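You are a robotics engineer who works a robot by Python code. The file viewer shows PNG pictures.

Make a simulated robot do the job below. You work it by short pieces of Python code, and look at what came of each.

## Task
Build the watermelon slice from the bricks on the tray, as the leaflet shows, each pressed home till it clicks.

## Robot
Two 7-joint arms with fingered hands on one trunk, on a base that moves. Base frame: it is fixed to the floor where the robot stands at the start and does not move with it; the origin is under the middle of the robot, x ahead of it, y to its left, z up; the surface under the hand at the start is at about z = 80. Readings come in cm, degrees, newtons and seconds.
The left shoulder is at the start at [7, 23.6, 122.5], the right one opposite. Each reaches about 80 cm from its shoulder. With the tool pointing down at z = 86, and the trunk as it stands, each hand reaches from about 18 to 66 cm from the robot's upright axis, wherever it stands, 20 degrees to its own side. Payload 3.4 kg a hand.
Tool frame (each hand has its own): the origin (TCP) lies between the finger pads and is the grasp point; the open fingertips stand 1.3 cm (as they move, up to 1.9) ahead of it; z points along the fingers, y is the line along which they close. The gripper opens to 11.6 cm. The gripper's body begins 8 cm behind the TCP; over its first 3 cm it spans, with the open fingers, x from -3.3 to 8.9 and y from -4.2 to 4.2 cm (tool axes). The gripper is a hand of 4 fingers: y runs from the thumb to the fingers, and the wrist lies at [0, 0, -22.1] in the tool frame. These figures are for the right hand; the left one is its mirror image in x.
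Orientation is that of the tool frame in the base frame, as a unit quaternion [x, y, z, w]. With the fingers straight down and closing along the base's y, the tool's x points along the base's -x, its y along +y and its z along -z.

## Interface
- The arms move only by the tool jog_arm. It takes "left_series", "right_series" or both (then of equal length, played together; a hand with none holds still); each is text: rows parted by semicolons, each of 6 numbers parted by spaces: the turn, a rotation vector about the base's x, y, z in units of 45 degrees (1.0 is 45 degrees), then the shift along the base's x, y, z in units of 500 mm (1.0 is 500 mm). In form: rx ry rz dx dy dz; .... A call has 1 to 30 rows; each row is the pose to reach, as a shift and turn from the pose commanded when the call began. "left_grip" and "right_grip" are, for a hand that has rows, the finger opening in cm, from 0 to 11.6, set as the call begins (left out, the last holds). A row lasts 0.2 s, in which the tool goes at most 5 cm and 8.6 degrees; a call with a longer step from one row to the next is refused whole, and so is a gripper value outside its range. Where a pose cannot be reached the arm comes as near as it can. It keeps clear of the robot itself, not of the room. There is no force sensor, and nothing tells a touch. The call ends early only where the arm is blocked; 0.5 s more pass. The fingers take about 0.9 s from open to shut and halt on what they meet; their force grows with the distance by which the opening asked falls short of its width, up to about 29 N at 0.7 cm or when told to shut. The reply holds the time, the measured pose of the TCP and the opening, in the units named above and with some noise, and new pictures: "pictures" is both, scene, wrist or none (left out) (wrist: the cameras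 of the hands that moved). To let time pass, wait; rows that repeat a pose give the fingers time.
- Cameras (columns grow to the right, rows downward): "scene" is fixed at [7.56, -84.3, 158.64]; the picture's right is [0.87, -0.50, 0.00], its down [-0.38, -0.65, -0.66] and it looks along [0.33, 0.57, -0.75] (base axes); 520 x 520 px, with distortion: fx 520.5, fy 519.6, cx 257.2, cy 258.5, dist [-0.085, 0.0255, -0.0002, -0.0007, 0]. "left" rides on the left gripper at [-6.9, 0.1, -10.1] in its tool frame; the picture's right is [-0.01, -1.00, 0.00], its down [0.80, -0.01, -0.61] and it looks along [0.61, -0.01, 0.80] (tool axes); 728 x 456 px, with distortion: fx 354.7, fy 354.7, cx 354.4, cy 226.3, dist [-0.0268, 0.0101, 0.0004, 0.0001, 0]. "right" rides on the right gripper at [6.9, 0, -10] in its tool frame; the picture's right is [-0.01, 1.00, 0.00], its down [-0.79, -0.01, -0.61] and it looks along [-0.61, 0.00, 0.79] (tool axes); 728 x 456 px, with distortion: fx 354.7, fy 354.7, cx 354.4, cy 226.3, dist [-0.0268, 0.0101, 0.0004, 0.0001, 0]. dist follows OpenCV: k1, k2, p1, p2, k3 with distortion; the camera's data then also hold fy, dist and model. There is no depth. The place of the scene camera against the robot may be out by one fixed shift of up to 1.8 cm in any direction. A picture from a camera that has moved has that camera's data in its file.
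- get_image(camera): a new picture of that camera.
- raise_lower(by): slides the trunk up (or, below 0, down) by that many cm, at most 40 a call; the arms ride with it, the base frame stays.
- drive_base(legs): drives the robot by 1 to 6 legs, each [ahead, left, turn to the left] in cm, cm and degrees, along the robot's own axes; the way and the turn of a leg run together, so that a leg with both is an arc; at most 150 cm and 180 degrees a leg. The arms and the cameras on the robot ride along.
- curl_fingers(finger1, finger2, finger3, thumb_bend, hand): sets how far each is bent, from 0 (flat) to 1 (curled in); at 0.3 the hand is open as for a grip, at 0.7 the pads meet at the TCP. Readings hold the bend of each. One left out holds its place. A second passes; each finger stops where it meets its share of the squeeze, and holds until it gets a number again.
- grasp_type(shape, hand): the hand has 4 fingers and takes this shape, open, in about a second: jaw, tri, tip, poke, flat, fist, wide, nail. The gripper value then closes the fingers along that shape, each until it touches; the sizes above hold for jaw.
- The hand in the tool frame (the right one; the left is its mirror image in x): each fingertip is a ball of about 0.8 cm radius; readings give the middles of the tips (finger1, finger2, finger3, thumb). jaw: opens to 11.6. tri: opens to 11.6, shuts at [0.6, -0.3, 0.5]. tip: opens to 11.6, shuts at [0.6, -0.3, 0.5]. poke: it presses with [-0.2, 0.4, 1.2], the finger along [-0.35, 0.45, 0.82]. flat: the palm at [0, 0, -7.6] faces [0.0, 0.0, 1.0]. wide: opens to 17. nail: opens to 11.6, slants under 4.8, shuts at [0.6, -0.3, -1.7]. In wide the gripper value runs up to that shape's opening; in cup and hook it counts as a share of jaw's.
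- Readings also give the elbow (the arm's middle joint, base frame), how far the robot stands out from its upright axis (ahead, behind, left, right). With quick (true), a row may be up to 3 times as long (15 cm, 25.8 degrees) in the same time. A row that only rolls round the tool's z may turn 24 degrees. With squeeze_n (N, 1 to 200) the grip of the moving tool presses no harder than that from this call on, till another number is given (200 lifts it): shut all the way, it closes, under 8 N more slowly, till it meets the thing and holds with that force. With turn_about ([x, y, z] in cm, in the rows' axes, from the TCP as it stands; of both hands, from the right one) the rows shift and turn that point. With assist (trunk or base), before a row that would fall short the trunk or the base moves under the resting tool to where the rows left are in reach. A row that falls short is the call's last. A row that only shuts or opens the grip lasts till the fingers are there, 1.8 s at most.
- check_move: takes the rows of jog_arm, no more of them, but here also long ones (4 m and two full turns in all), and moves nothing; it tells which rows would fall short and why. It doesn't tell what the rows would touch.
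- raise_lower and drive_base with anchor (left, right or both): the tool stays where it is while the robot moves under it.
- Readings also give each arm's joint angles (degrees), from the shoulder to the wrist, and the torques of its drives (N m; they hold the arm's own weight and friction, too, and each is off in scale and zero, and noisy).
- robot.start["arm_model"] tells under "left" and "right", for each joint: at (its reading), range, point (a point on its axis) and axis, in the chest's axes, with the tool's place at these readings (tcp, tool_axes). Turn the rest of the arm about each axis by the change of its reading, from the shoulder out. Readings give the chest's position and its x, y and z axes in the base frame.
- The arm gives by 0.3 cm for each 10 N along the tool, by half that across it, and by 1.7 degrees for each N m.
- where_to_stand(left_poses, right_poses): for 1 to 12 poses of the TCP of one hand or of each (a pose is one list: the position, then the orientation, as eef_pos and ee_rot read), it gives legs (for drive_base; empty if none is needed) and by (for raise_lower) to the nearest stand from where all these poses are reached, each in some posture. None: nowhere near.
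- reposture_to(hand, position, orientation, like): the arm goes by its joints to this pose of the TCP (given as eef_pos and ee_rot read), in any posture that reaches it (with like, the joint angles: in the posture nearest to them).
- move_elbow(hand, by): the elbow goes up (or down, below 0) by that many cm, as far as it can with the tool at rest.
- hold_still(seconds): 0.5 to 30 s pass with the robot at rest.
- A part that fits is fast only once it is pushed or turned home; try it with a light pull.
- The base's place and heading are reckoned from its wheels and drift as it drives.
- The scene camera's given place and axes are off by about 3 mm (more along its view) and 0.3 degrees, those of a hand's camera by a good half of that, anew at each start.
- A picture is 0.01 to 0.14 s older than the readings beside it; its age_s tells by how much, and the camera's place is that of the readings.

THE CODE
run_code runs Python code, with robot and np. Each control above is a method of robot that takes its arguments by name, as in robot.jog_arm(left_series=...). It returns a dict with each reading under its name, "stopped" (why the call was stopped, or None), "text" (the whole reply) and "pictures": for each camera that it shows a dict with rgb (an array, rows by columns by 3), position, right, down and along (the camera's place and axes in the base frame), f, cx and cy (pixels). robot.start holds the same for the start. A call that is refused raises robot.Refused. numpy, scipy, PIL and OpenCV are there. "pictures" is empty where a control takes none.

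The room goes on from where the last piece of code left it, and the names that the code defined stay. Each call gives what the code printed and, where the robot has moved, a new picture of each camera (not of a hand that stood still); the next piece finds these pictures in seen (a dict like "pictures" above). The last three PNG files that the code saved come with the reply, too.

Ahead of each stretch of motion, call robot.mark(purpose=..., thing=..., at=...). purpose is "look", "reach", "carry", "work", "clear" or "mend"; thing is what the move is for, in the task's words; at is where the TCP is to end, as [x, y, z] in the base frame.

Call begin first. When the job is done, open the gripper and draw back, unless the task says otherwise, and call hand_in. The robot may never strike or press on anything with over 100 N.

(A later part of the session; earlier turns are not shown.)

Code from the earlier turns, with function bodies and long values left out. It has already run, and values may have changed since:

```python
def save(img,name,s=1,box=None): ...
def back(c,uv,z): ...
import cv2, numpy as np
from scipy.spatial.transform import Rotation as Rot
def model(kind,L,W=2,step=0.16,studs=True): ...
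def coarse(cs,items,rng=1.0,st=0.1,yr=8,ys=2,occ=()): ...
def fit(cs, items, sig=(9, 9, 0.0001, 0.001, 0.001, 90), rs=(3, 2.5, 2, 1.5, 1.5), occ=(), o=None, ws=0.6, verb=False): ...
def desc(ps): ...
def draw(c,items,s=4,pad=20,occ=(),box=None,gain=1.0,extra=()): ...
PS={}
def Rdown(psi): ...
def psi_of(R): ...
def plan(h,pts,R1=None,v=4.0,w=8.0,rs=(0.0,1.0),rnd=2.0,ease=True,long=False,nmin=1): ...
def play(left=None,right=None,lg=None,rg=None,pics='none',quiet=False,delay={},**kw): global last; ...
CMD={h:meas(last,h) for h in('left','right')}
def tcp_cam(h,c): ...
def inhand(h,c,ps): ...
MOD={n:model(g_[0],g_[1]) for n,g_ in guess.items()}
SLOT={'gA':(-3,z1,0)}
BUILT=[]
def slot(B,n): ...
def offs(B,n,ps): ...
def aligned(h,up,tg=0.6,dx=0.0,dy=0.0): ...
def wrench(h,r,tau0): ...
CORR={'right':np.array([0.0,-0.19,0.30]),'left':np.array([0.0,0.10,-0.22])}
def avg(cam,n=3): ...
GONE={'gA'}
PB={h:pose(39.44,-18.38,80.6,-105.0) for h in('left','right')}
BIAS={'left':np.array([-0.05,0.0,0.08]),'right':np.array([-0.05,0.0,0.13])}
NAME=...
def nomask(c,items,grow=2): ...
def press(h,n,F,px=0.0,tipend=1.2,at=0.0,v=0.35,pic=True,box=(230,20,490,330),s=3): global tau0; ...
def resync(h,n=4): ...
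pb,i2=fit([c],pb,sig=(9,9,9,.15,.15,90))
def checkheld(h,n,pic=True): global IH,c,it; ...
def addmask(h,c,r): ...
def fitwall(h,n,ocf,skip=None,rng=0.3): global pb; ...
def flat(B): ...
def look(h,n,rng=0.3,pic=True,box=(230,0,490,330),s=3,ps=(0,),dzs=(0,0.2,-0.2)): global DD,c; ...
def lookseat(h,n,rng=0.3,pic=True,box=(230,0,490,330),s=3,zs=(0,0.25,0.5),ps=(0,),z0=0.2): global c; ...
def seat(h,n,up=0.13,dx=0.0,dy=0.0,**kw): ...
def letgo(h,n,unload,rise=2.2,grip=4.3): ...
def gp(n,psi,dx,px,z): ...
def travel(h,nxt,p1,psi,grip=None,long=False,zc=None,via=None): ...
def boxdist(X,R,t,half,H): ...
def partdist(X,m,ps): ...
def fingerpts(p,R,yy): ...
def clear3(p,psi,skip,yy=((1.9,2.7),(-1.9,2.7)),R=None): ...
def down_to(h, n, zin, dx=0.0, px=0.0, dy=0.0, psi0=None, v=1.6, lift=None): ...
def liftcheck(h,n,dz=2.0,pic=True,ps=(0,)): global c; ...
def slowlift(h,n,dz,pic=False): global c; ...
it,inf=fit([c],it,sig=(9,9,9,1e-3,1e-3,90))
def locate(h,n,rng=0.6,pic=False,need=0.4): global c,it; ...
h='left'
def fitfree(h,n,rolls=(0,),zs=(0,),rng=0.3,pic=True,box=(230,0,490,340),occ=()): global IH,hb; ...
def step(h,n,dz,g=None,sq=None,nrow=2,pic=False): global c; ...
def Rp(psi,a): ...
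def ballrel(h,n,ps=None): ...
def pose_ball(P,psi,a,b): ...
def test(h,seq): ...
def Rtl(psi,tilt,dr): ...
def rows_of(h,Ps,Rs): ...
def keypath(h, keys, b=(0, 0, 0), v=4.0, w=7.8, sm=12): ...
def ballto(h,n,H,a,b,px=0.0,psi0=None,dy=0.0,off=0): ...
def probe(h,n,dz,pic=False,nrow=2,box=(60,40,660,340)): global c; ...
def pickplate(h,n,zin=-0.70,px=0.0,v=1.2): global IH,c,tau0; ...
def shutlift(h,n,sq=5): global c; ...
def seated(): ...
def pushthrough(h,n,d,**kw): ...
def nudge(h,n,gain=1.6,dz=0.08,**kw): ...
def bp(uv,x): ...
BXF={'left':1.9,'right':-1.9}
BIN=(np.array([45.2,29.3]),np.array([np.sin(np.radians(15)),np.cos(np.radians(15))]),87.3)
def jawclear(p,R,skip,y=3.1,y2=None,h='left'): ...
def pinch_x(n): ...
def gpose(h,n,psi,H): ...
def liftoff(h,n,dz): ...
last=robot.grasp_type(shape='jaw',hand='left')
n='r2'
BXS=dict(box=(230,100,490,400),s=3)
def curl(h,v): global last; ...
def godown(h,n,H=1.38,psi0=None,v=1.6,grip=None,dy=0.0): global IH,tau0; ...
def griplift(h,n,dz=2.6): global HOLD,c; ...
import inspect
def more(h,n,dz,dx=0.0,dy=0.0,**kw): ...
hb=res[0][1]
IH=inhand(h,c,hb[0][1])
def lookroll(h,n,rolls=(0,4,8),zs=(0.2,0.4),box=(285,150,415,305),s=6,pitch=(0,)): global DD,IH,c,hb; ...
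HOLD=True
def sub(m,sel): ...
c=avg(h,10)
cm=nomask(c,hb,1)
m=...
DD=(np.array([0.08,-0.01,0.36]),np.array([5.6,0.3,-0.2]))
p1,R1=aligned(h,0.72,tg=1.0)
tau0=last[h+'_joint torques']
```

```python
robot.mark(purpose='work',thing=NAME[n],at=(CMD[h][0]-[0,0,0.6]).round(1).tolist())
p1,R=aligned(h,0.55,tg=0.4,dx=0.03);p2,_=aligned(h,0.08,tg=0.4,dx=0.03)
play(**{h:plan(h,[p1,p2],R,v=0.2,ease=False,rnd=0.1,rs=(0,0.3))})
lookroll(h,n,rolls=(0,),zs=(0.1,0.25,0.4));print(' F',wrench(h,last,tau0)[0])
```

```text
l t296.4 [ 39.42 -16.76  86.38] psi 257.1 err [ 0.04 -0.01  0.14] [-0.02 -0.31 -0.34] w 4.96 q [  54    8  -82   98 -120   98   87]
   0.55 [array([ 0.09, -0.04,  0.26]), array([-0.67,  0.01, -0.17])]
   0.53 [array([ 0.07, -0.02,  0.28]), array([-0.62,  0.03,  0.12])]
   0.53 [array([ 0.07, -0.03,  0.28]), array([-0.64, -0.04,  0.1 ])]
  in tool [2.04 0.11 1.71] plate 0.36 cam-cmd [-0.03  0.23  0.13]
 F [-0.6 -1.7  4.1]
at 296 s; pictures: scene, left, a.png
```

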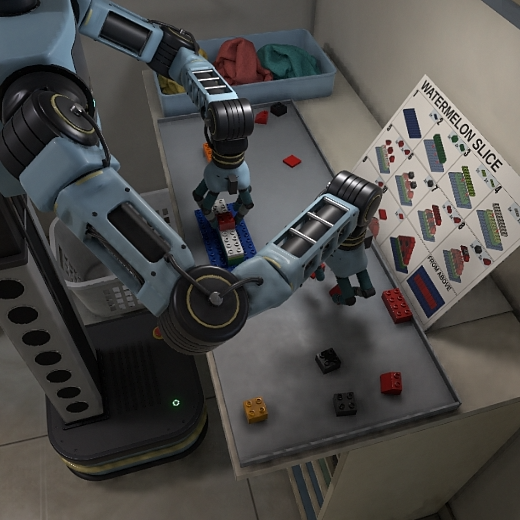

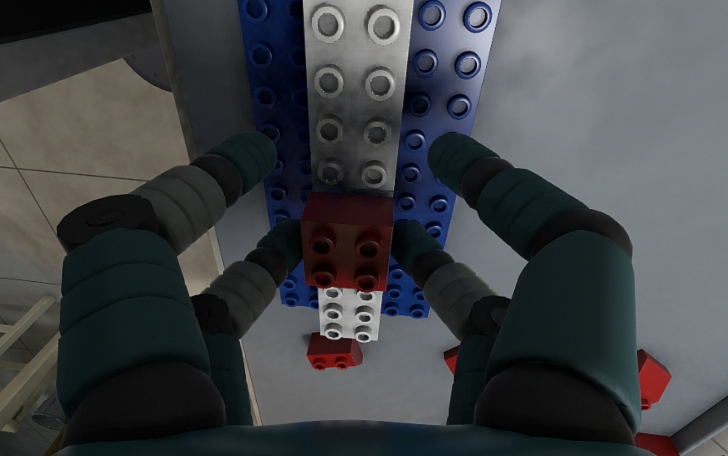

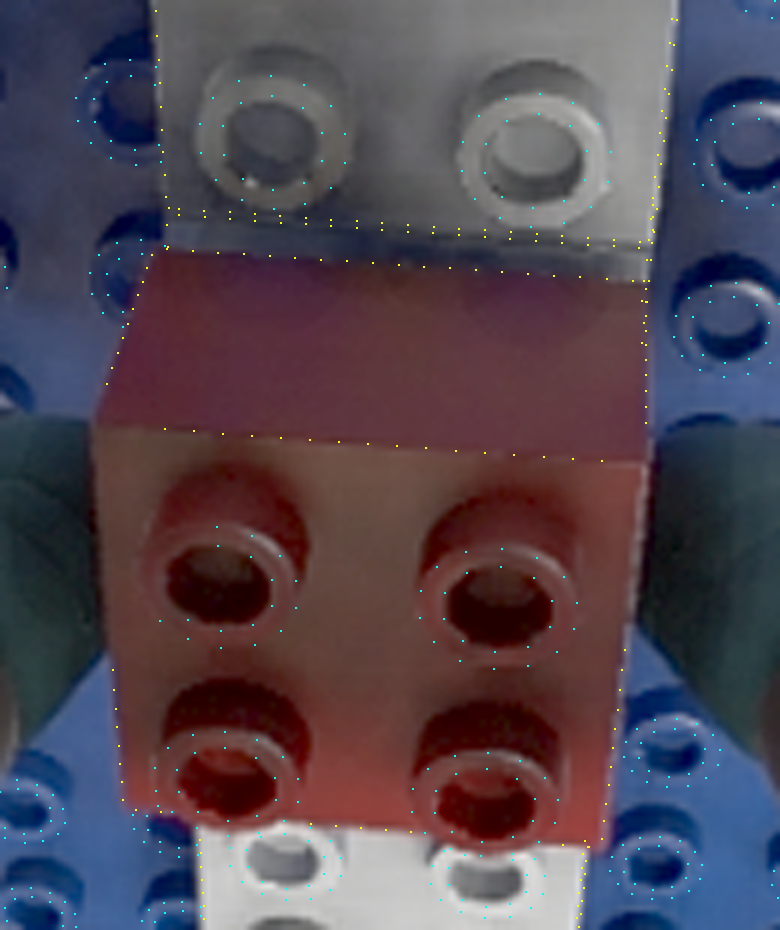

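```python
def release2(h,n,at=0.0,zin=4.85,grip=4.8,unload=0.12):
    global HOLD
    p0,R0_=CMD[h];pt,Rt=tcp_cam(h,c);Rs,ts=slot(PB[h],n);o=ts+PB[h][0]@[at,0,0.3]
    R1=Rdown(psi_of(R0_));p1=p0+(o+[0,0,zin]-R1@[BXF[h],0,0]-pt)+[0,0,unload]
    E=Rot.from_matrix(R1@R0_.T).as_rotvec();Ps=[];Rs_=[]
    for z,s in((0.6*unload,0),(unload,0),(unload,0)):
        Ps.append(p0+[0,0,z]);Rs_.append(R0_)
    for sz,s in((0.12,0),(0.4,0.2),(0.72,0.6),(0.93,0.9),(1,1)):
        d=p1-p0-[0,0,unload];Ps.append(p0+[0,0,unload]+d*[s,s,sz]);Rs_.append(Rot.from_rotvec(E*s).as_matrix()@R0_)
    robot.mark(purpose='work',thing=NAME[n],at=p1.round(1).tolist())
    play(**{h:rows_of(h,np.array(Ps),Rs_),h[0]+'g':grip});HOLD=False
release2(h,n);curl(h,0.73)
lookroll(h,n,rolls=(0,),zs=(0.1,0.25,0.4),box=(295,115,415,255))
```

```text
l t298.4 [ 39.15 -16.7   89.6 ] psi 257.5 err [0.02 0.04 0.06] [ 0.23 -0.11  0.1 ] w 4.83 q [  56    8  -81  105 -122  101   92]
  curl 0.73 [[1.96, 1.3, 0.42], [1.85, -1.18, 0.42]] None
   0.65 [array([ 0.08, -0.05,  0.26]), array([-1.5 , -0.59, -0.67])]
   0.63 [array([ 0.08, -0.05,  0.27]), array([-1.53, -0.56, -0.63])]
   0.63 [array([ 0.08, -0.05,  0.26]), array([-1.46, -0.6 , -0.64])]
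  in tool [2.   0.07 4.98] plate 0.41 cam-cmd [0.02 0.2  0.03]
at 300 s; pictures: scene, left, a.png
```

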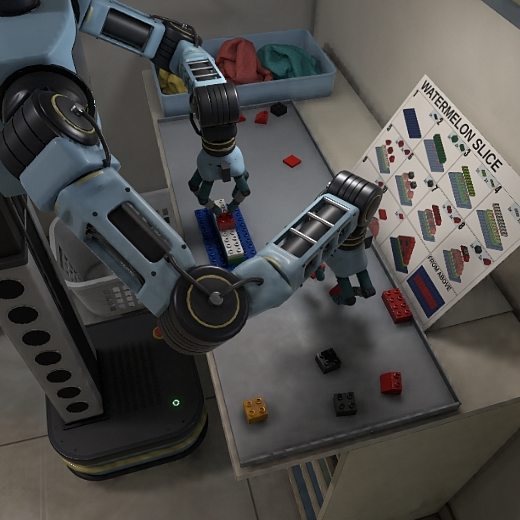

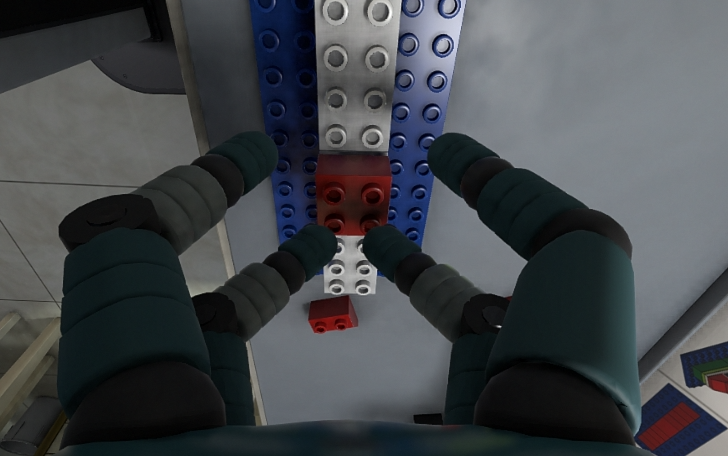

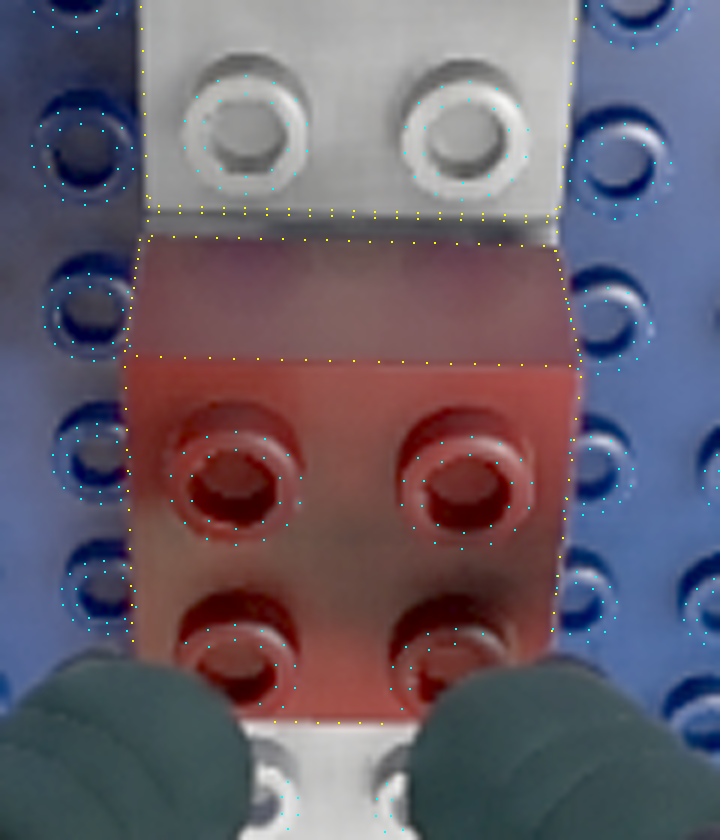

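```python
press(h,n,19,px=BXF[h],tipend=1.45,**BXS)
```

```text
l t301.3 [ 39.11 -16.8   88.18] psi 257.2 err [ 0.01 -0.07  0.69] [-0.32  0.04 -0.15] w 4.92 q [  55    8  -83  104 -124   99   91]
 F [ 1.2 -1.9 14.4] [[-1.9, 3.2, 0.48], [1.9, 0.58, 0.15], [1.82, -0.55, 0.22], [-1.87, -3.22, 0.54]]
 plate [  38.65  -18.47   80.55 -103.77    0.02   -0.01] 0.4 [] cam-cmd [-0.18  0.04  0.67]
  seat 0.64 133 [ 0.1  -0.05  0.  ] [-1.3  2.4 -0.9]
  seat 0.49 137 [ 0.02 -0.   -0.03] [ 0.3 -1.7 -0.1]
  in tool [ 1.87 -0.08  3.79]
at 301 s; pictures: scene, left, a.png
```

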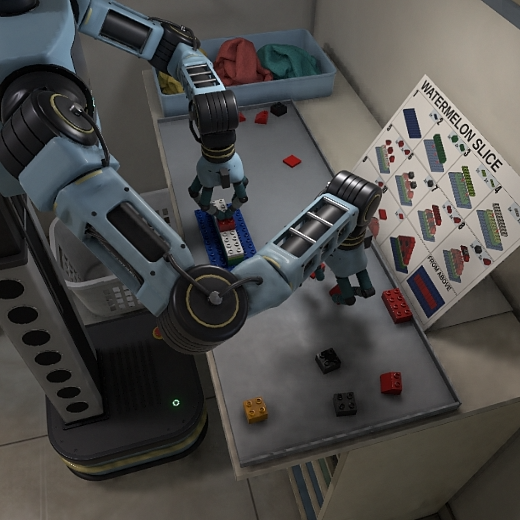

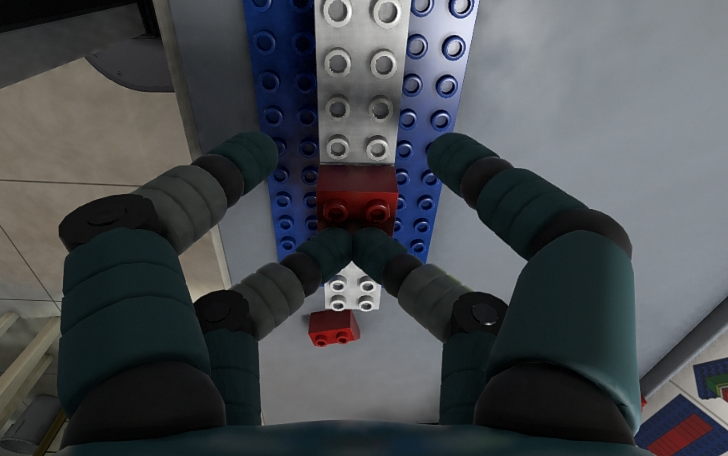

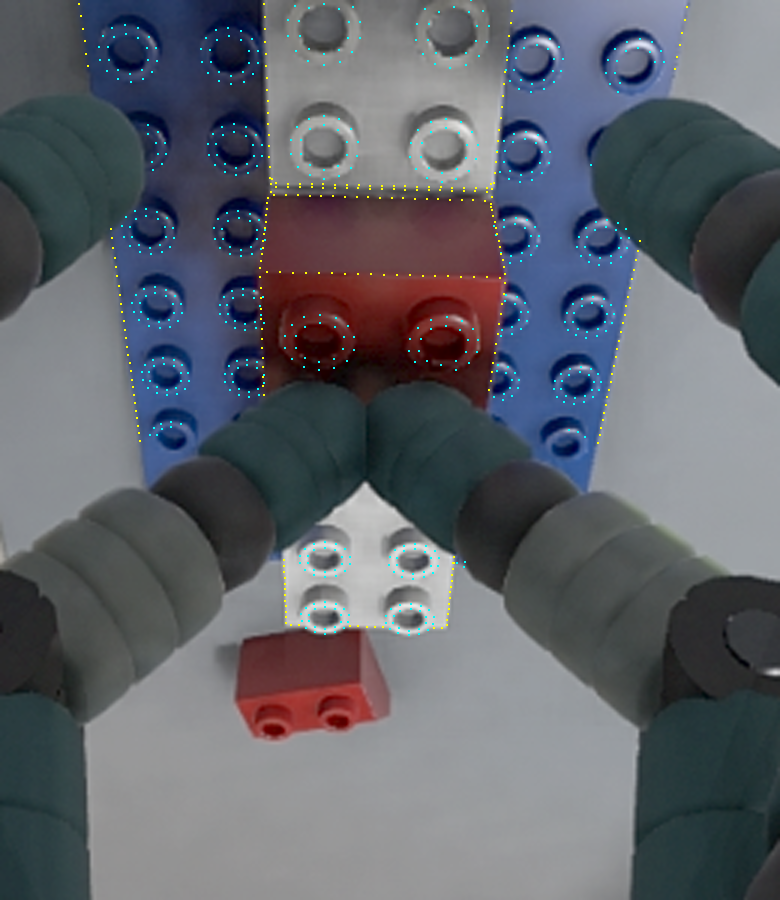

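```python
lookroll(h,n,rolls=(0,),zs=(0.0,0.12),pitch=(0,2.5),box=(300,125,415,245),s=8);print(wrench(h,last,tau0)[0])
```

```text
0.67 [array([ 0.11, -0.05, -0.02]), array([-1.3 ,  2.48, -0.88])]
   0.66 [array([ 0.11, -0.05, -0.02]), array([-1.3 ,  2.46, -0.9 ])]
   0.66 [array([ 0.11, -0.05, -0.02]), array([-1.23,  2.46, -0.84])]
  in tool [ 1.87 -0.07  3.8 ] plate 0.41 cam-cmd [-0.18  0.04  0.67]
[ 1.2 -1.9 14.4]
at 301 s; pictures: a.png
```

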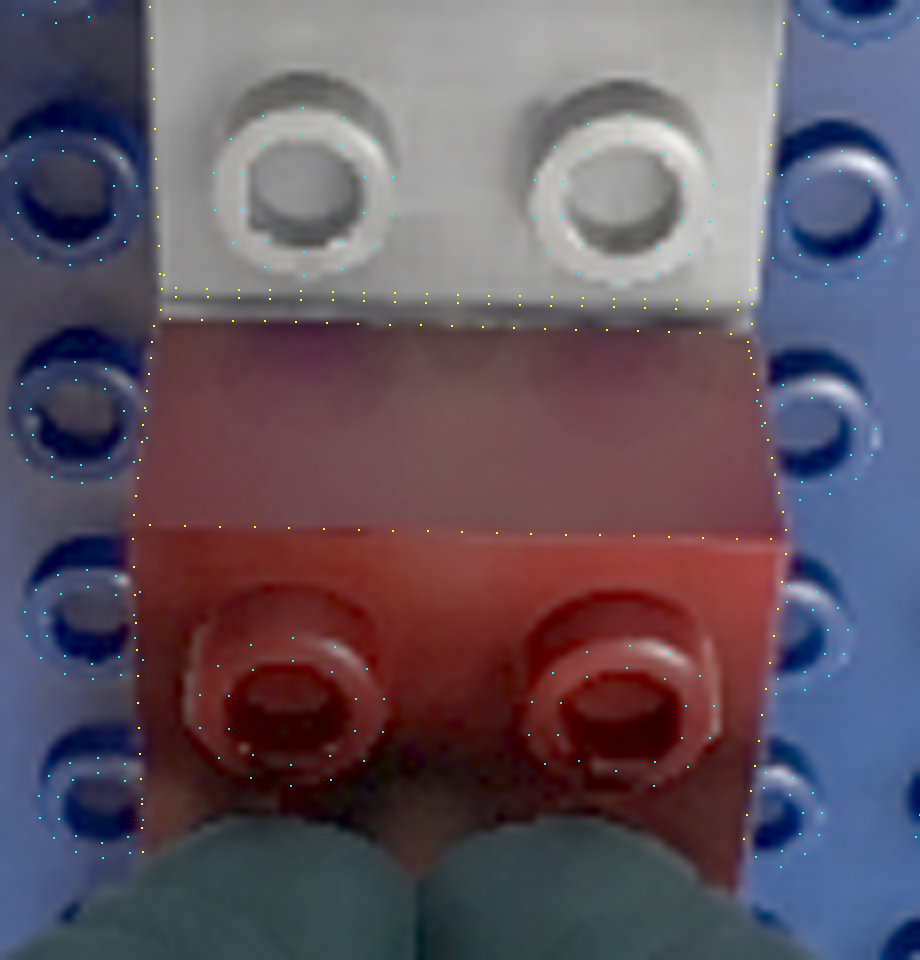

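```python
def more(h,n,dz,dx=0.0,dy=0.0,box=(300,125,415,245),s=8):
    d=PB[h][0]@[dx,dy,-dz]
    play(**{h:plan(h,[CMD[h][0]+d*[1,1,0.3],CMD[h][0]+d],v=0.25,ease=False,rnd=0,nmin=2)})
    print(' F',wrench(h,last,tau0)[0],last[h+'_fingertips'][1:3]);lookroll(h,n,rolls=(0,),zs=(-0.05,0.12),pitch=(0,2.5),box=box,s=s)
more(h,n,0.35,-0.2,0.05)
```

```text
l t302.1 [ 39.13 -16.66  88.04] psi 257.2 err [-0.07 -0.11  0.9 ] [-0.64  0.07 -0.22] w 4.92 q [  55    9  -82  104 -124   98   91]
 F [-1.7 -3.7 20.1] [[1.86, 0.7, 0.21], [1.82, -0.55, 0.22]]
   0.64 [array([ 0.03, -0.06, -0.08]), array([-1.83,  0.82, -1.1 ])]
   0.64 [array([ 0.02, -0.06, -0.08]), array([-1.86,  0.88, -1.01])]
   0.63 [array([ 0.03, -0.07, -0.08]), array([-1.87,  0.83, -1.1 ])]
  in tool [ 1.91 -0.05  3.73] plate 0.4 cam-cmd [-0.22  0.06  0.8 ]
at 302 s; pictures: scene, a.png
```

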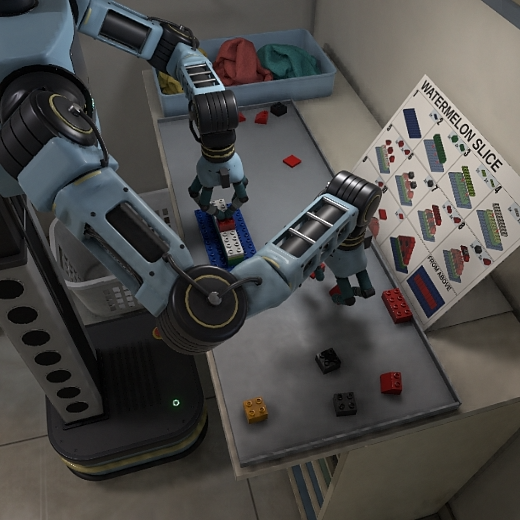

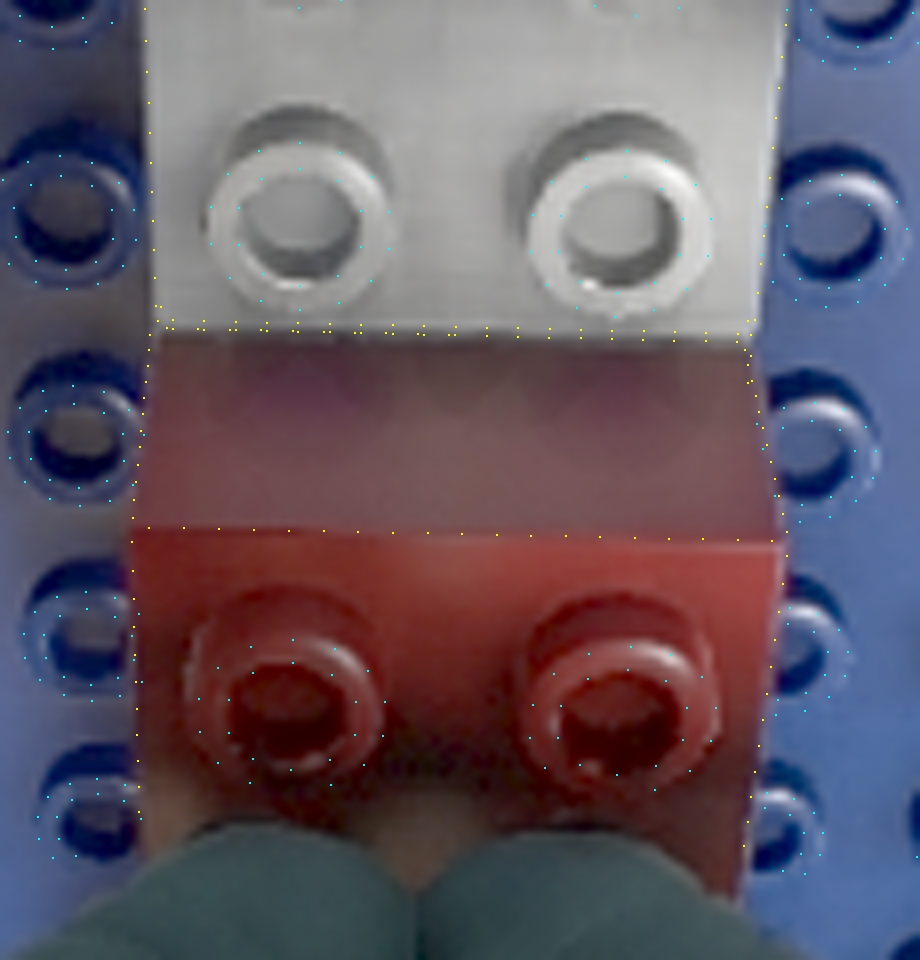

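```python
liftoff(h,n,2.6)
lookroll(h,n,rolls=(0,),zs=(-0.05,0.12),pitch=(0,2),box=(300,105,415,245),s=7)
print(BIN)
```

```text
0.65 [array([ 0.03, -0.05, -0.09]), array([-1.12,  0.65, -0.25])]
   0.65 [array([ 0.03, -0.05, -0.09]), array([-1.07,  0.67, -0.25])]
   0.65 [array([ 0.03, -0.05, -0.09]), array([-1.09,  0.66, -0.25])]
  in tool [ 2.16 -0.02  5.52] plate 0.41 cam-cmd [-0.01  0.19  0.07]
(array([45.2, 29.3]), array([0.25881905, 0.96592583]), 87.3)
at 303 s; pictures: scene, left, a.png
```

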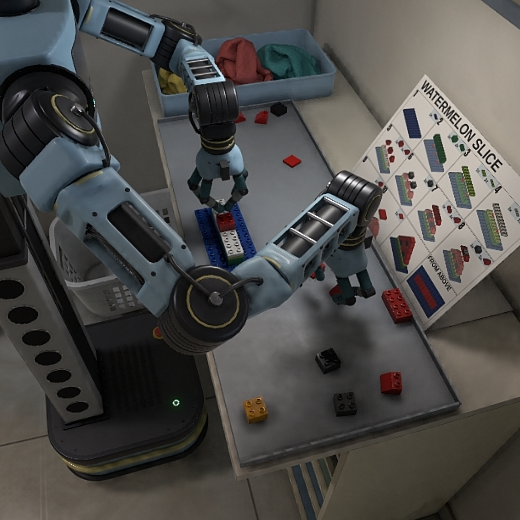

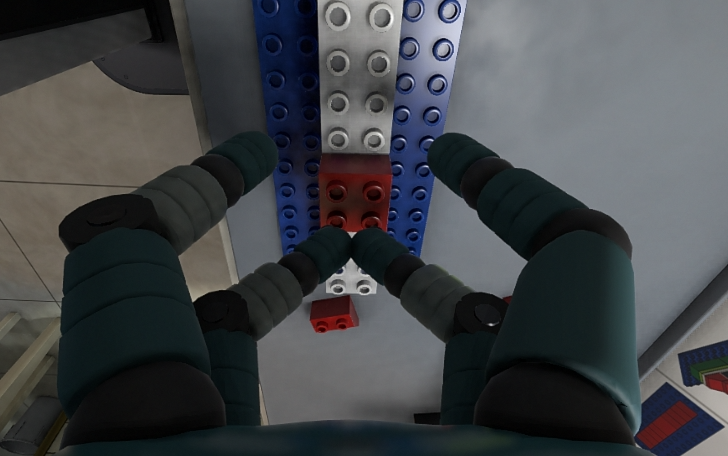

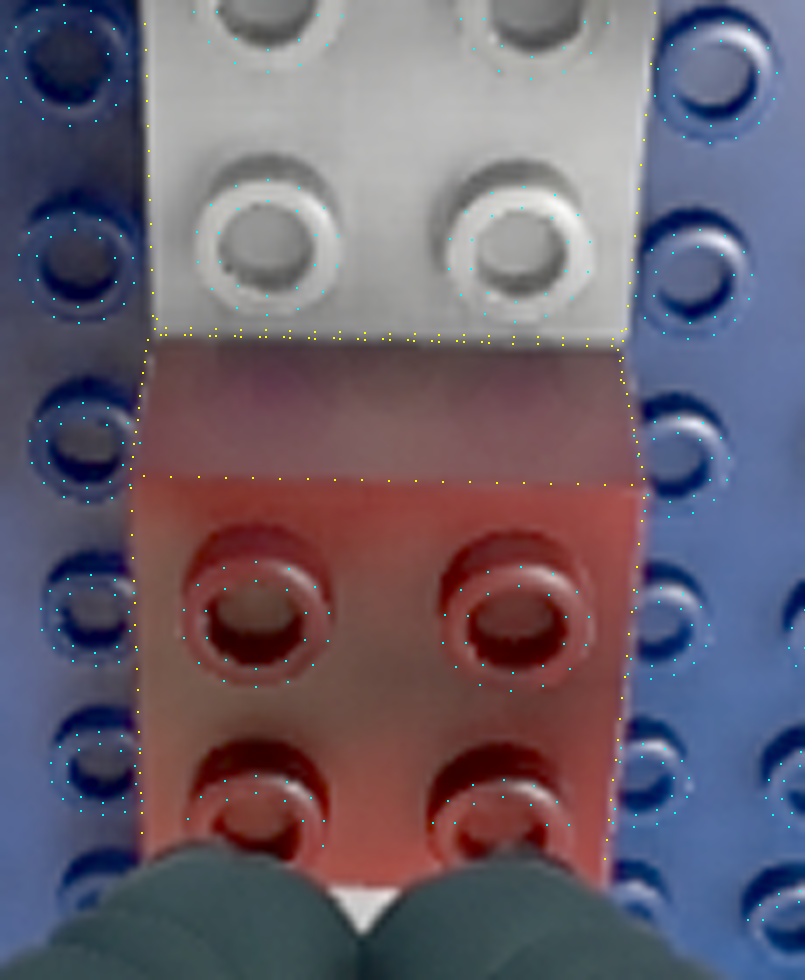

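```python
BUILT.append('r2');GONE.add('r2')
nb=np.array([0.301,0.954]);BIN=(np.array([54.1,26.0]),nb/np.linalg.norm(nb),87.3)
for k,ps in(('s8',318.8),('s8',138.8),('s7',356.6),('s7',176.6),('k3',11.8),('k3',101.8),('k3',281.8)):
    p=gpose('left',k,ps,1.38);print(k,ps,p.round(1),jawclear(p,Rdown(ps),k,h='left'), test('left',[(p+[0,0,3],Rdown(ps))]).split('\n')[0][:90])
for k,ps in(('s5',177),):
    p=gpose('right',k,ps,1.38);print(k,ps,p.round(1),jawclear(p,Rdown(ps),k,h='right'))
print(SLOT, NAME)
print(PB.keys(), BIAS, CORR)
```

```text
s8 318.8 [65.8 16.  82.5] [(4.5, 's7'), (0.3, 'k3'), (1.6, 's7'), (-0.3, 'bin')] every row is in reach
s8 138.8 [68.6 13.5 82.5] [(0.3, 'k3'), (4.5, 's7'), (-1.4, 'k3'), (4.0, 'k3')] every row is in reach
s7 356.6 [59.  19.1 82.5] [(3.0, 's8'), (-1.3, 'bin'), (6.8, 's8'), (-0.3, 'bin')] every row is in reach
s7 176.6 [62.8 18.9 82.5] [(-1.3, 'bin'), (3.0, 's8'), (-1.9, 'bin'), (0.0, 's8')] every row is in reach
k3 11.8 [70.5 15.1 82.5] [(3.9, 's8'), (-0.9, 'bin'), (1.6, 's8'), (0.3, 's8')] every row is in reach
k3 101.8 [72.7 13.6 82.5] [(1.0, 'bin'), (-0.5, 's8'), (4.3, 'bin'), (2.4, 's8')] every row is in reach
k3 281.8 [72.  17.3 82.5] [(-0.5, 's8'), (1.0, 'bin'), (1.1, 's8'), (-2.2, 'bin')] every row is in reach
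s5 177 [ 48.8 -42.5  82.5] [(1.9, 's3'), (5.5, 'r4'), (1.6, 's3'), (6.6, 'k1')]
{'gA': (-3, 0.64, 0), 'g2': (0, 0.64, 0), 'gB': (3, 0.64, 0), 'l4': (3, 2.56, 0), 'l6': (-2, 2.56, 0), 'w4': (-3, 3.2, 0), 'w6': (2, 3.2, 0), 'r2': (0, 3.8400000000000003, 0), 's5': (4, 3.8400000000000003, 0), 's7': (-4, 3.8400000000000003, 180), 'k3': (-2, 3.8400000000000003, 0), 'k1': (2, 3.8400000000000003, 0), 'r4': (0, 5.76, 0), 's1': (3, 5.76, 0), 's8': (-3, 5.76, 180), 'k2': (0, 7.68, 0), 's2': (-2, 7.68, 180), 's3': (2, 7.68, 0), 's4': (-1, 9.6, 180), 's6': (1, 9.6, 0), 't': (0, 11.52, 0)} {'gA': 'green 2x4 brick', 'gB': 'second green 2x4 brick', 'g2': 'green 2x2 brick', 'l4': 'lime 2x4 plate', 'l6': 'lime 2x6 plate', 'w4': 'white 2x4 plate', 'w6': 'white 2x6 plate', 'r2': 'red 2x2 brick', 'r4': 'red 2x4 brick', 't': 'red 2x2 tile', 'k1': 'black 2x2 brick', 'k2': 'black 2x2 brick', 'k3': 'black 2x2 brick', 's1': 'red slope brick', 's2': 'red slope brick', 's3': 'red slope brick', 's4': 'red slope brick', 's5': 'red slope brick', 's6': 'red slope brick', 's7': 'red slope brick', 's8': 'red slope brick'}
dict_keys(['left', 'right']) {'left': array([0.  , 0.22, 0.03]), 'right': array([-0.05,  0.  ,  0.13])} {'right': array([ 0.  , -0.19,  0.3 ]), 'left': array([ 0.  ,  0.1 , -0.22])}
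at 303 s; pictures: scene
```

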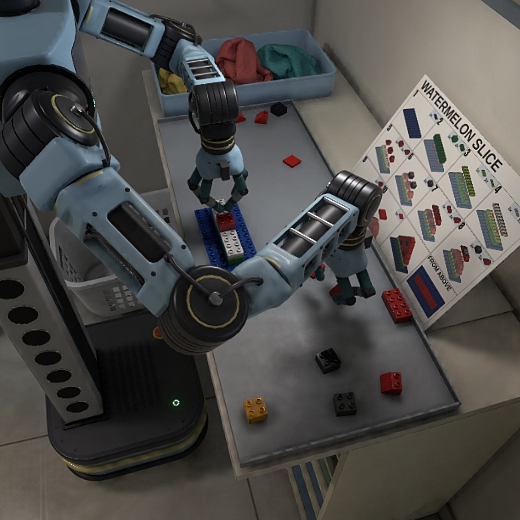

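```python
h='left';n='s8';SLOT['s8'],SLOT['s7']=SLOT['s7'],SLOT['s8']
travel(h,n,gpose(h,n,318.8,7.0),318.8,grip=4.4,zc=92)
for k in('s8','k3','s7'):
    try: locate(h,k,rng=1.0,need=0.3)
    except Exception as e: print(k,'fail',e)
save(draw(c,[(MOD[k],PS[k]) for k in('s8','k3','s7')],s=2,gain=1.6,box=(0,0,728,456)),'a.png')
```

```text
l t306.4 [65.77 16.06 88.1 ] psi 318.8 err [0.01 0.08 0.02] [ 0.4   0.09 -0.02] w 4.38 q [  54   55  -62   88 -110   87   91]
s8 [ 66.74  14.95  80.5  138.87] 0.67 in tool [1.83 0.2  7.55] cam-cmd [-0.25  0.31 -0.02]
k3 [72.66 15.83 80.43 11.65] 0.58 in tool [ 5.71 -4.35  7.61] cam-cmd [-0.25  0.31 -0.02]
s7 [61.67 18.59 80.75 -4.51] 0.55 in tool [-4.38  0.8   7.32] cam-cmd [-0.25  0.31 -0.02]
at 306 s; pictures: scene, left, a.png
```

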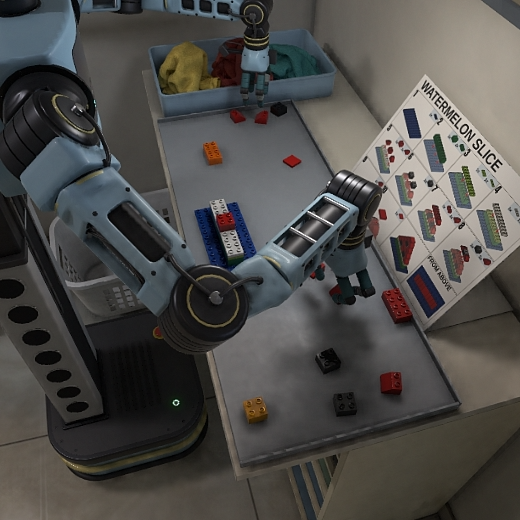

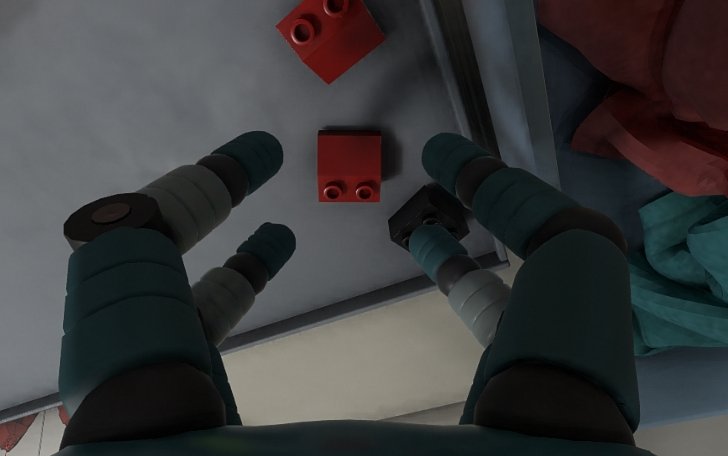

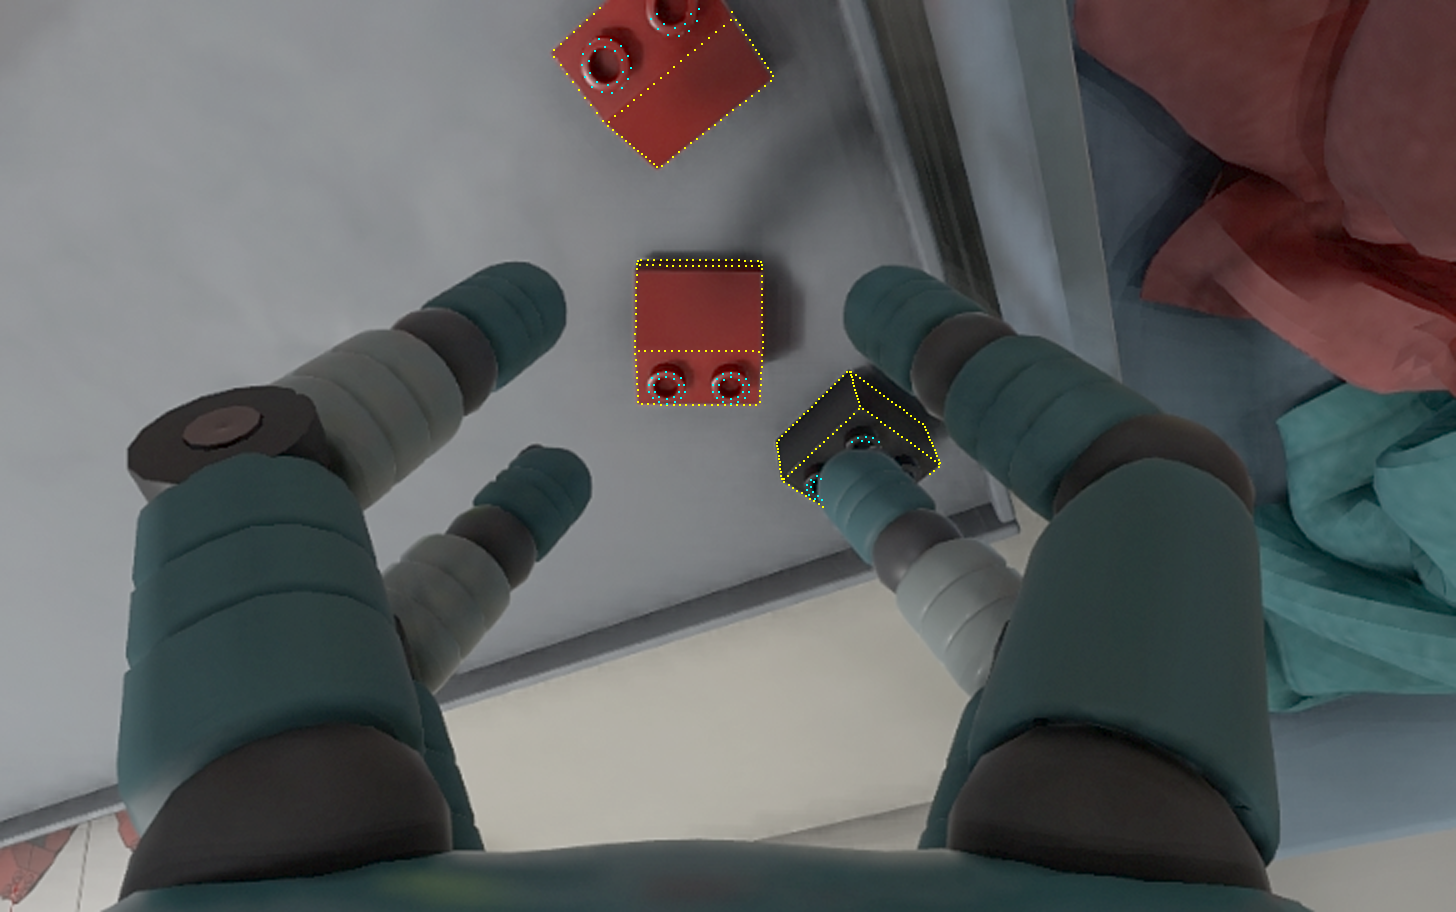

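```python
c=avg(h,10);addmask(h,c,last);cS8=c
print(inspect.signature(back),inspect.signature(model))
for nm,pts,z in(('rim outer',[(504,0),(535,170)],87.3),('rim inner',[(533,0),(560,185)],87.3),('wall foot',[(467,0),(501,155)],80.0)):
    print(nm,[back(c,np.array(p,float),z).round(2) for p in pts])
m=MOD['s8'];print(m['planes'],m['S'])
from PIL import Image
def crop(c,box,s,gain=1.0):
    a=np.clip(c['rgb'][box[1]:box[3],box[0]:box[2]].astype(float)*gain,0,255).astype(np.uint8);return cv2.resize(a,None,fx=s,fy=s,interpolation=cv2.INTER_CUBIC)
a=draw(c,[(MOD['s8'],PS['s8'])],s=9,gain=2.0,box=(305,115,395,215));save(a,'a.png')
save(crop(c,(305,115,395,215),9,2.0),'b.png')
```

```text
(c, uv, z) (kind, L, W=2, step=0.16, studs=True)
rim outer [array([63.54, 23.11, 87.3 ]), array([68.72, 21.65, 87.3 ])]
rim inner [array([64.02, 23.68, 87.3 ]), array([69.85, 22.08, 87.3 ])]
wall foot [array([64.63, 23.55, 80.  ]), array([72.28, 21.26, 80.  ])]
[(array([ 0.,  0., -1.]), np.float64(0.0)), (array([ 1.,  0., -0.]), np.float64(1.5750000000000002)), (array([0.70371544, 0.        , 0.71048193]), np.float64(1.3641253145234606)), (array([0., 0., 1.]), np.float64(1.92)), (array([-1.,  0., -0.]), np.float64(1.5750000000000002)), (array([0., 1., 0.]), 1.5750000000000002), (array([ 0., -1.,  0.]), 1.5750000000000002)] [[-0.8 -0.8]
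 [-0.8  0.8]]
at 306 s; pictures: a.png, b.png
```

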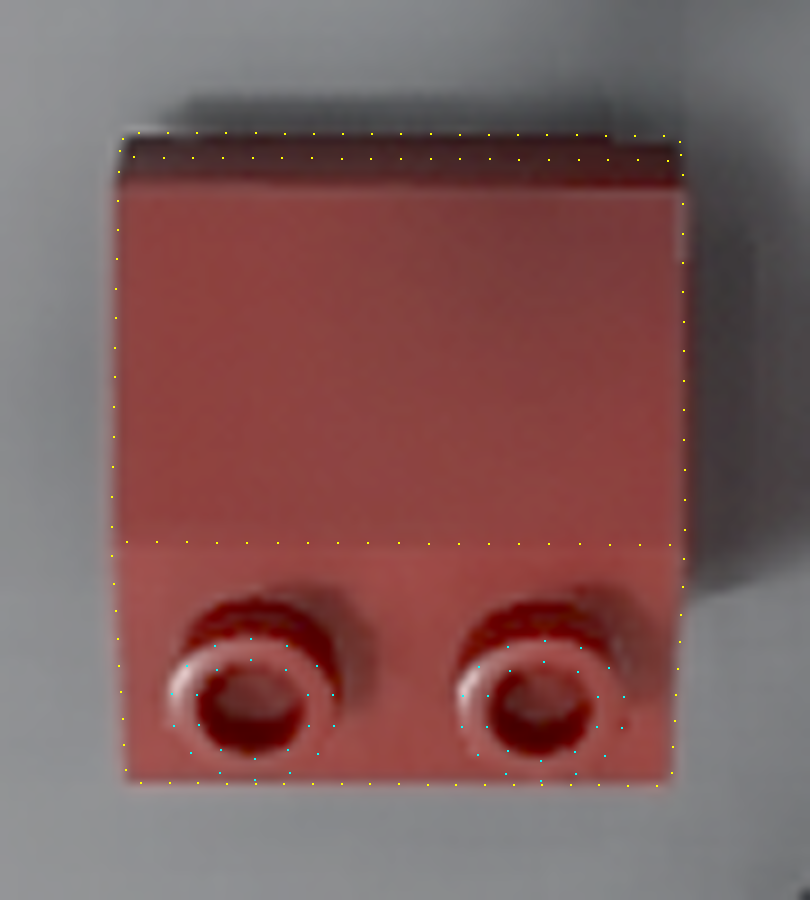

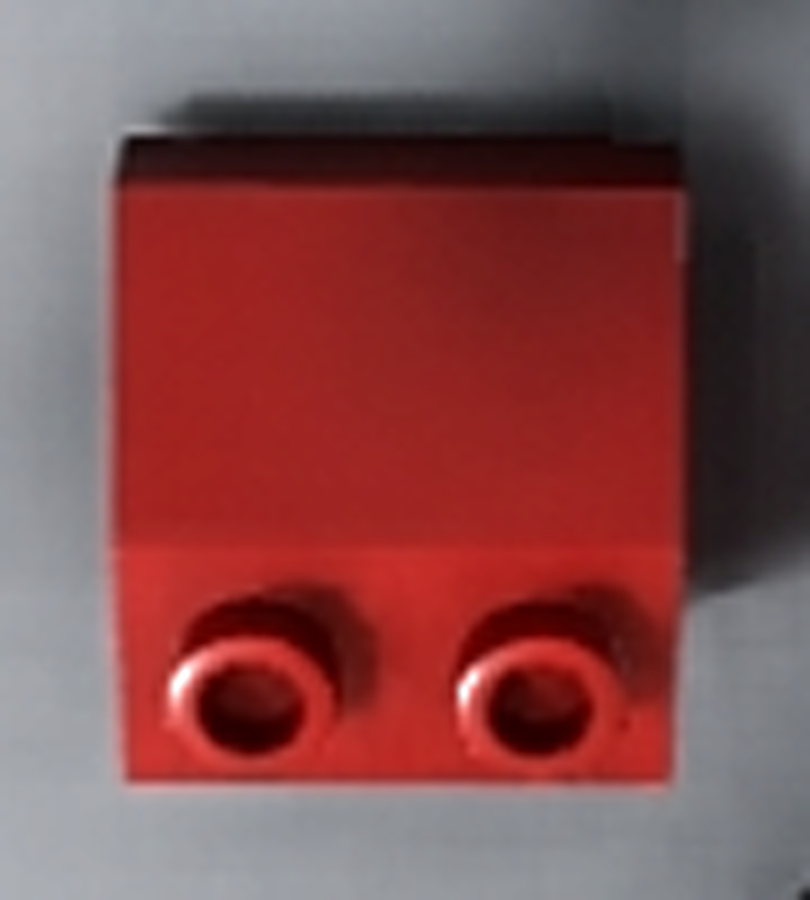

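```python
import copy
m0=copy.deepcopy(MOD['s8']);SL0=m0
def slopemodel(hl):
    m=copy.deepcopy(SL0);P=m['P'];n0,d0=m['planes'][2];h0=(d0-n0[0]*1.575)/n0[2]
    k=(1.92-hl)/1.575;n1=np.array([k,0,1])/np.hypot(k,1)
    on=(np.abs(P@n0-d0)<1e-4)&(m['K']==0)&(P[:,0]>1e-6);lip=(P[:,0]>1.57)&(P[:,2]>1e-6)&~on&(m['K']==0)
    P[on,2]=1.92-k*P[on,0];P[lip,2]*=hl/h0
    t=(np.abs(m['T'][:,0])>0.1)&(np.abs(m['T'][:,2])>0.1)&(m['K']==0);m['T'][t]=np.array([1,0,-k])/np.hypot(k,1)*np.sign(m['T'][t,:1])
    for N in('N1','N2'): m[N][np.abs(m[N]@n0-1)<1e-5]=n1
    m['planes'][2]=(n1,n1[2]*1.92);return m
for hl in(0.55,0.62,0.68,0.74,0.8):
    b,i1=fit([cS8],[(slopemodel(hl),PS['s8'])],sig=(9,9,9,1e-3,1e-3,90));print(hl,i1['good'],i1['rms'],desc(b[0][1]))
def pinch_x(n): return -0.3 if MOD[n]['kind']=='slope' else 0.0
BIN=(np.array([63.54,23.11]),np.array([0.28,0.96]),87.3)
R=Rdown(318.8)
for dy,y in((0,3.0),(-0.8,3.6),(-1.1,3.9)):
    p=gpose(h,n,318.8,1.38)-R@[0,dy,0];print(dy,jawclear(p,R,n,y=y,h=h))
```

```text
0.55 0.63 0.33 [ 66.77  14.93  80.45 138.8   -0.    -0.  ]
0.62 0.72 0.31 [ 66.78  14.92  80.42 138.74  -0.    -0.  ]
0.68 0.74 0.24 [ 66.77  14.93  80.44 138.72  -0.    -0.  ]
0.74 0.76 0.22 [ 66.76  14.94  80.46 138.7   -0.    -0.  ]
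0.8 0.74 0.26 [ 66.74  14.96  80.49 138.75  -0.    -0.  ]
0 [(3.9, 's7'), (0.8, 'k3'), (1.1, 's7'), (-0.1, 'bin')]
-0.8 [(4.7, 's7'), (1.0, 'k3'), (2.2, 's7'), (0.5, 'bin')]
-1.1 [(5.1, 's7'), (1.0, 'k3'), (2.7, 's7'), (0.7, 'bin')]
at 306 s; pictures: none, as the robot has not moved
```

```python
MS=slopemodel(0.72)
for k in MOD:
    if MOD[k]['kind']=='slope': MOD[k]=MS
b,i1=fit([cS8],[(MS,PS['s8'])],sig=(9,9,9,1e-3,1e-3,90));PS['s8']=b[0][1]
godown(h,n,H=1.33,dy=-1.0,grip=6.1,v=1.8)
print(wrench(h,last,tau0)[0],last[h+'_fingertips']);save(draw(c,it,s=2,gain=1.6,box=(0,0,728,456)),'a.png')
```

```text
clear [(4.5, 's7'), (1.4, 'k3'), (2.0, 's7'), (0.8, 'bin')]
l t308.3 [65.12 14.81 82.27] psi 318.8 err [-0.03 -0.12 -0.04] [0.55 0.09 0.07] w 6.05 q [  50   51  -64   84 -114   80   91]
s8 [ 66.82  15.03  80.63 138.62] 0.7 in tool [ 1.55 -0.99  1.76] cam-cmd [-0.15  0.37  0.07]
  [[-0.43, 4.76, 1.19], [-0.39, -2.86, 1.21]]
[0. 0. 0.] [[-1.9, 3.74, 0.53], [1.96, 3.77, 0.55], [1.94, -3.85, 0.55], [-1.91, -3.79, 0.55]]
at 308 s; pictures: scene, left, a.png
```

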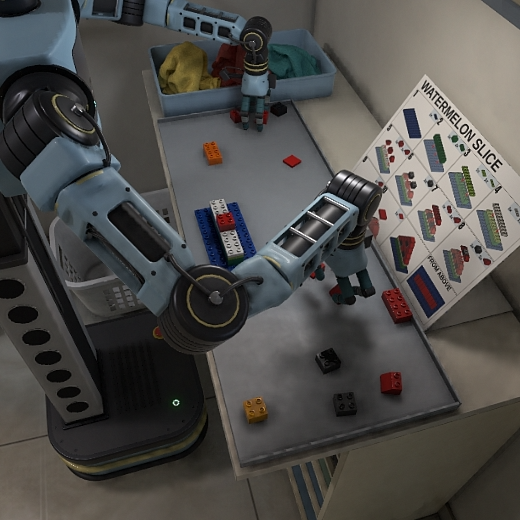

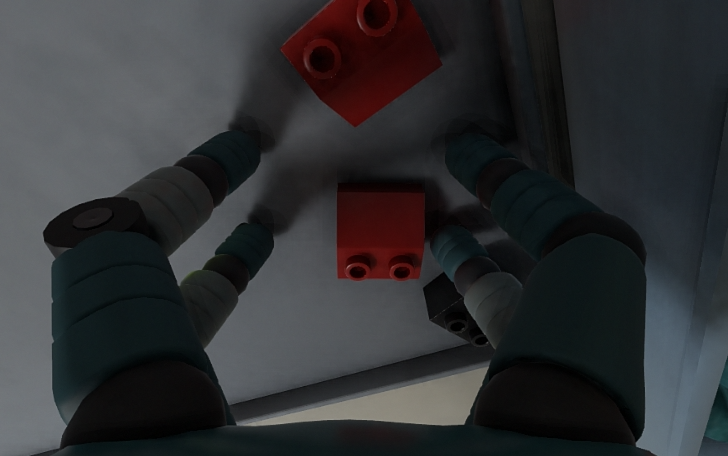

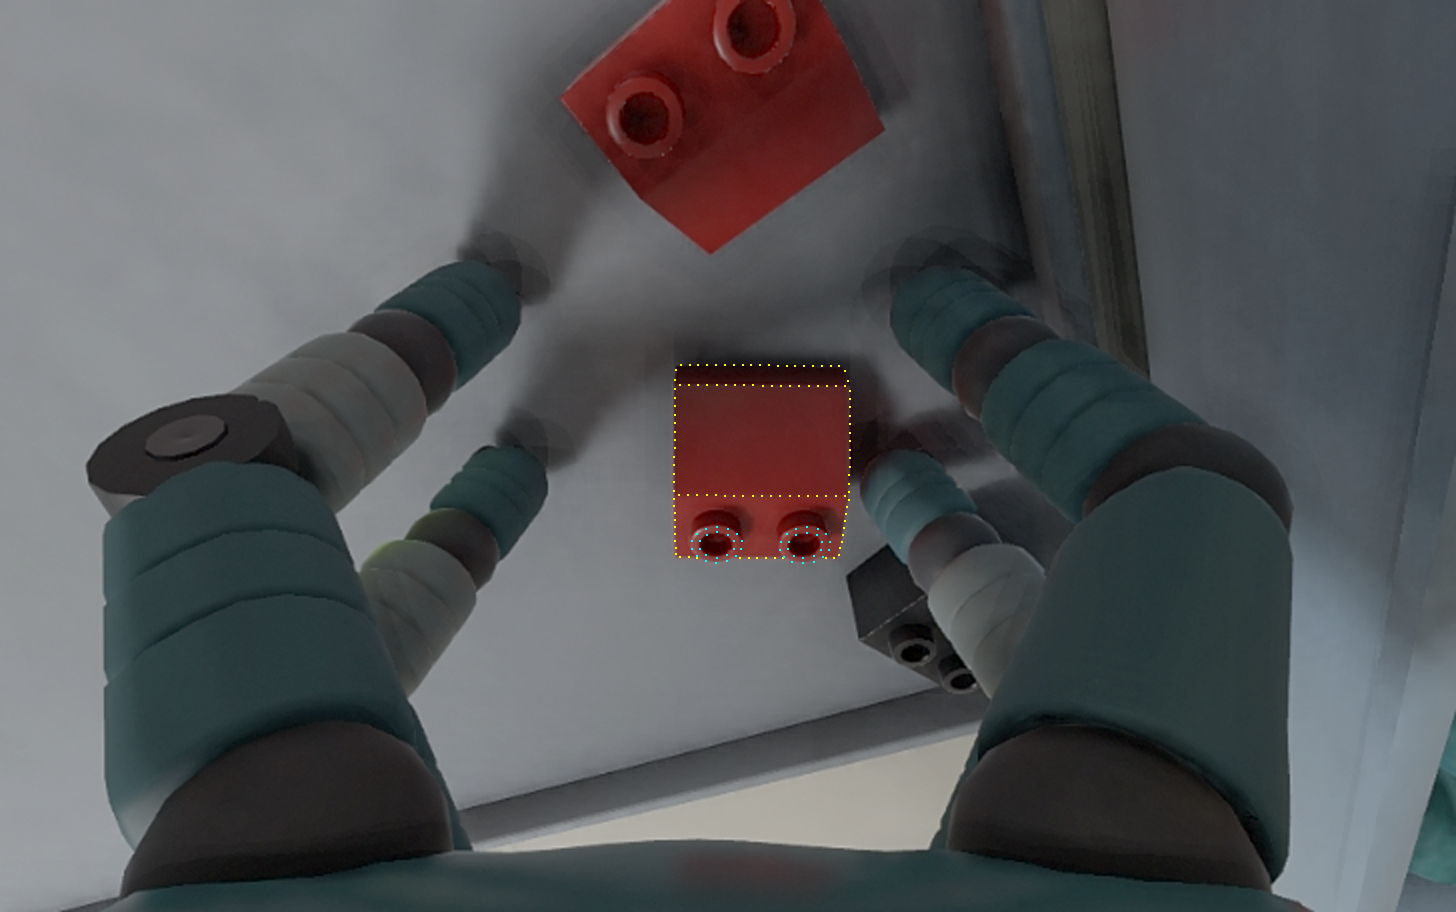

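```python
curl(h,0.75);HOLD=True
c=avg(h,3);addmask(h,c,last);fitfree(h,n,rng=0.9,zs=(0,))
```

```text
curl 0.75 [[1.86, 2.17, 0.44], [1.84, -2.18, 0.43]] None
 free 0.66 [ 66.1   14.31  80.64 135.03  -0.05  -0.49] in tool [1.47 0.01 1.75] [ 179.6   -0.  -176.3] [[-1.9, 3.74, 0.53], [1.86, 2.17, 0.44], [1.84, -2.18, 0.43], [-1.91, -3.79, 0.55]]
at 310 s; pictures: scene, a.png
```

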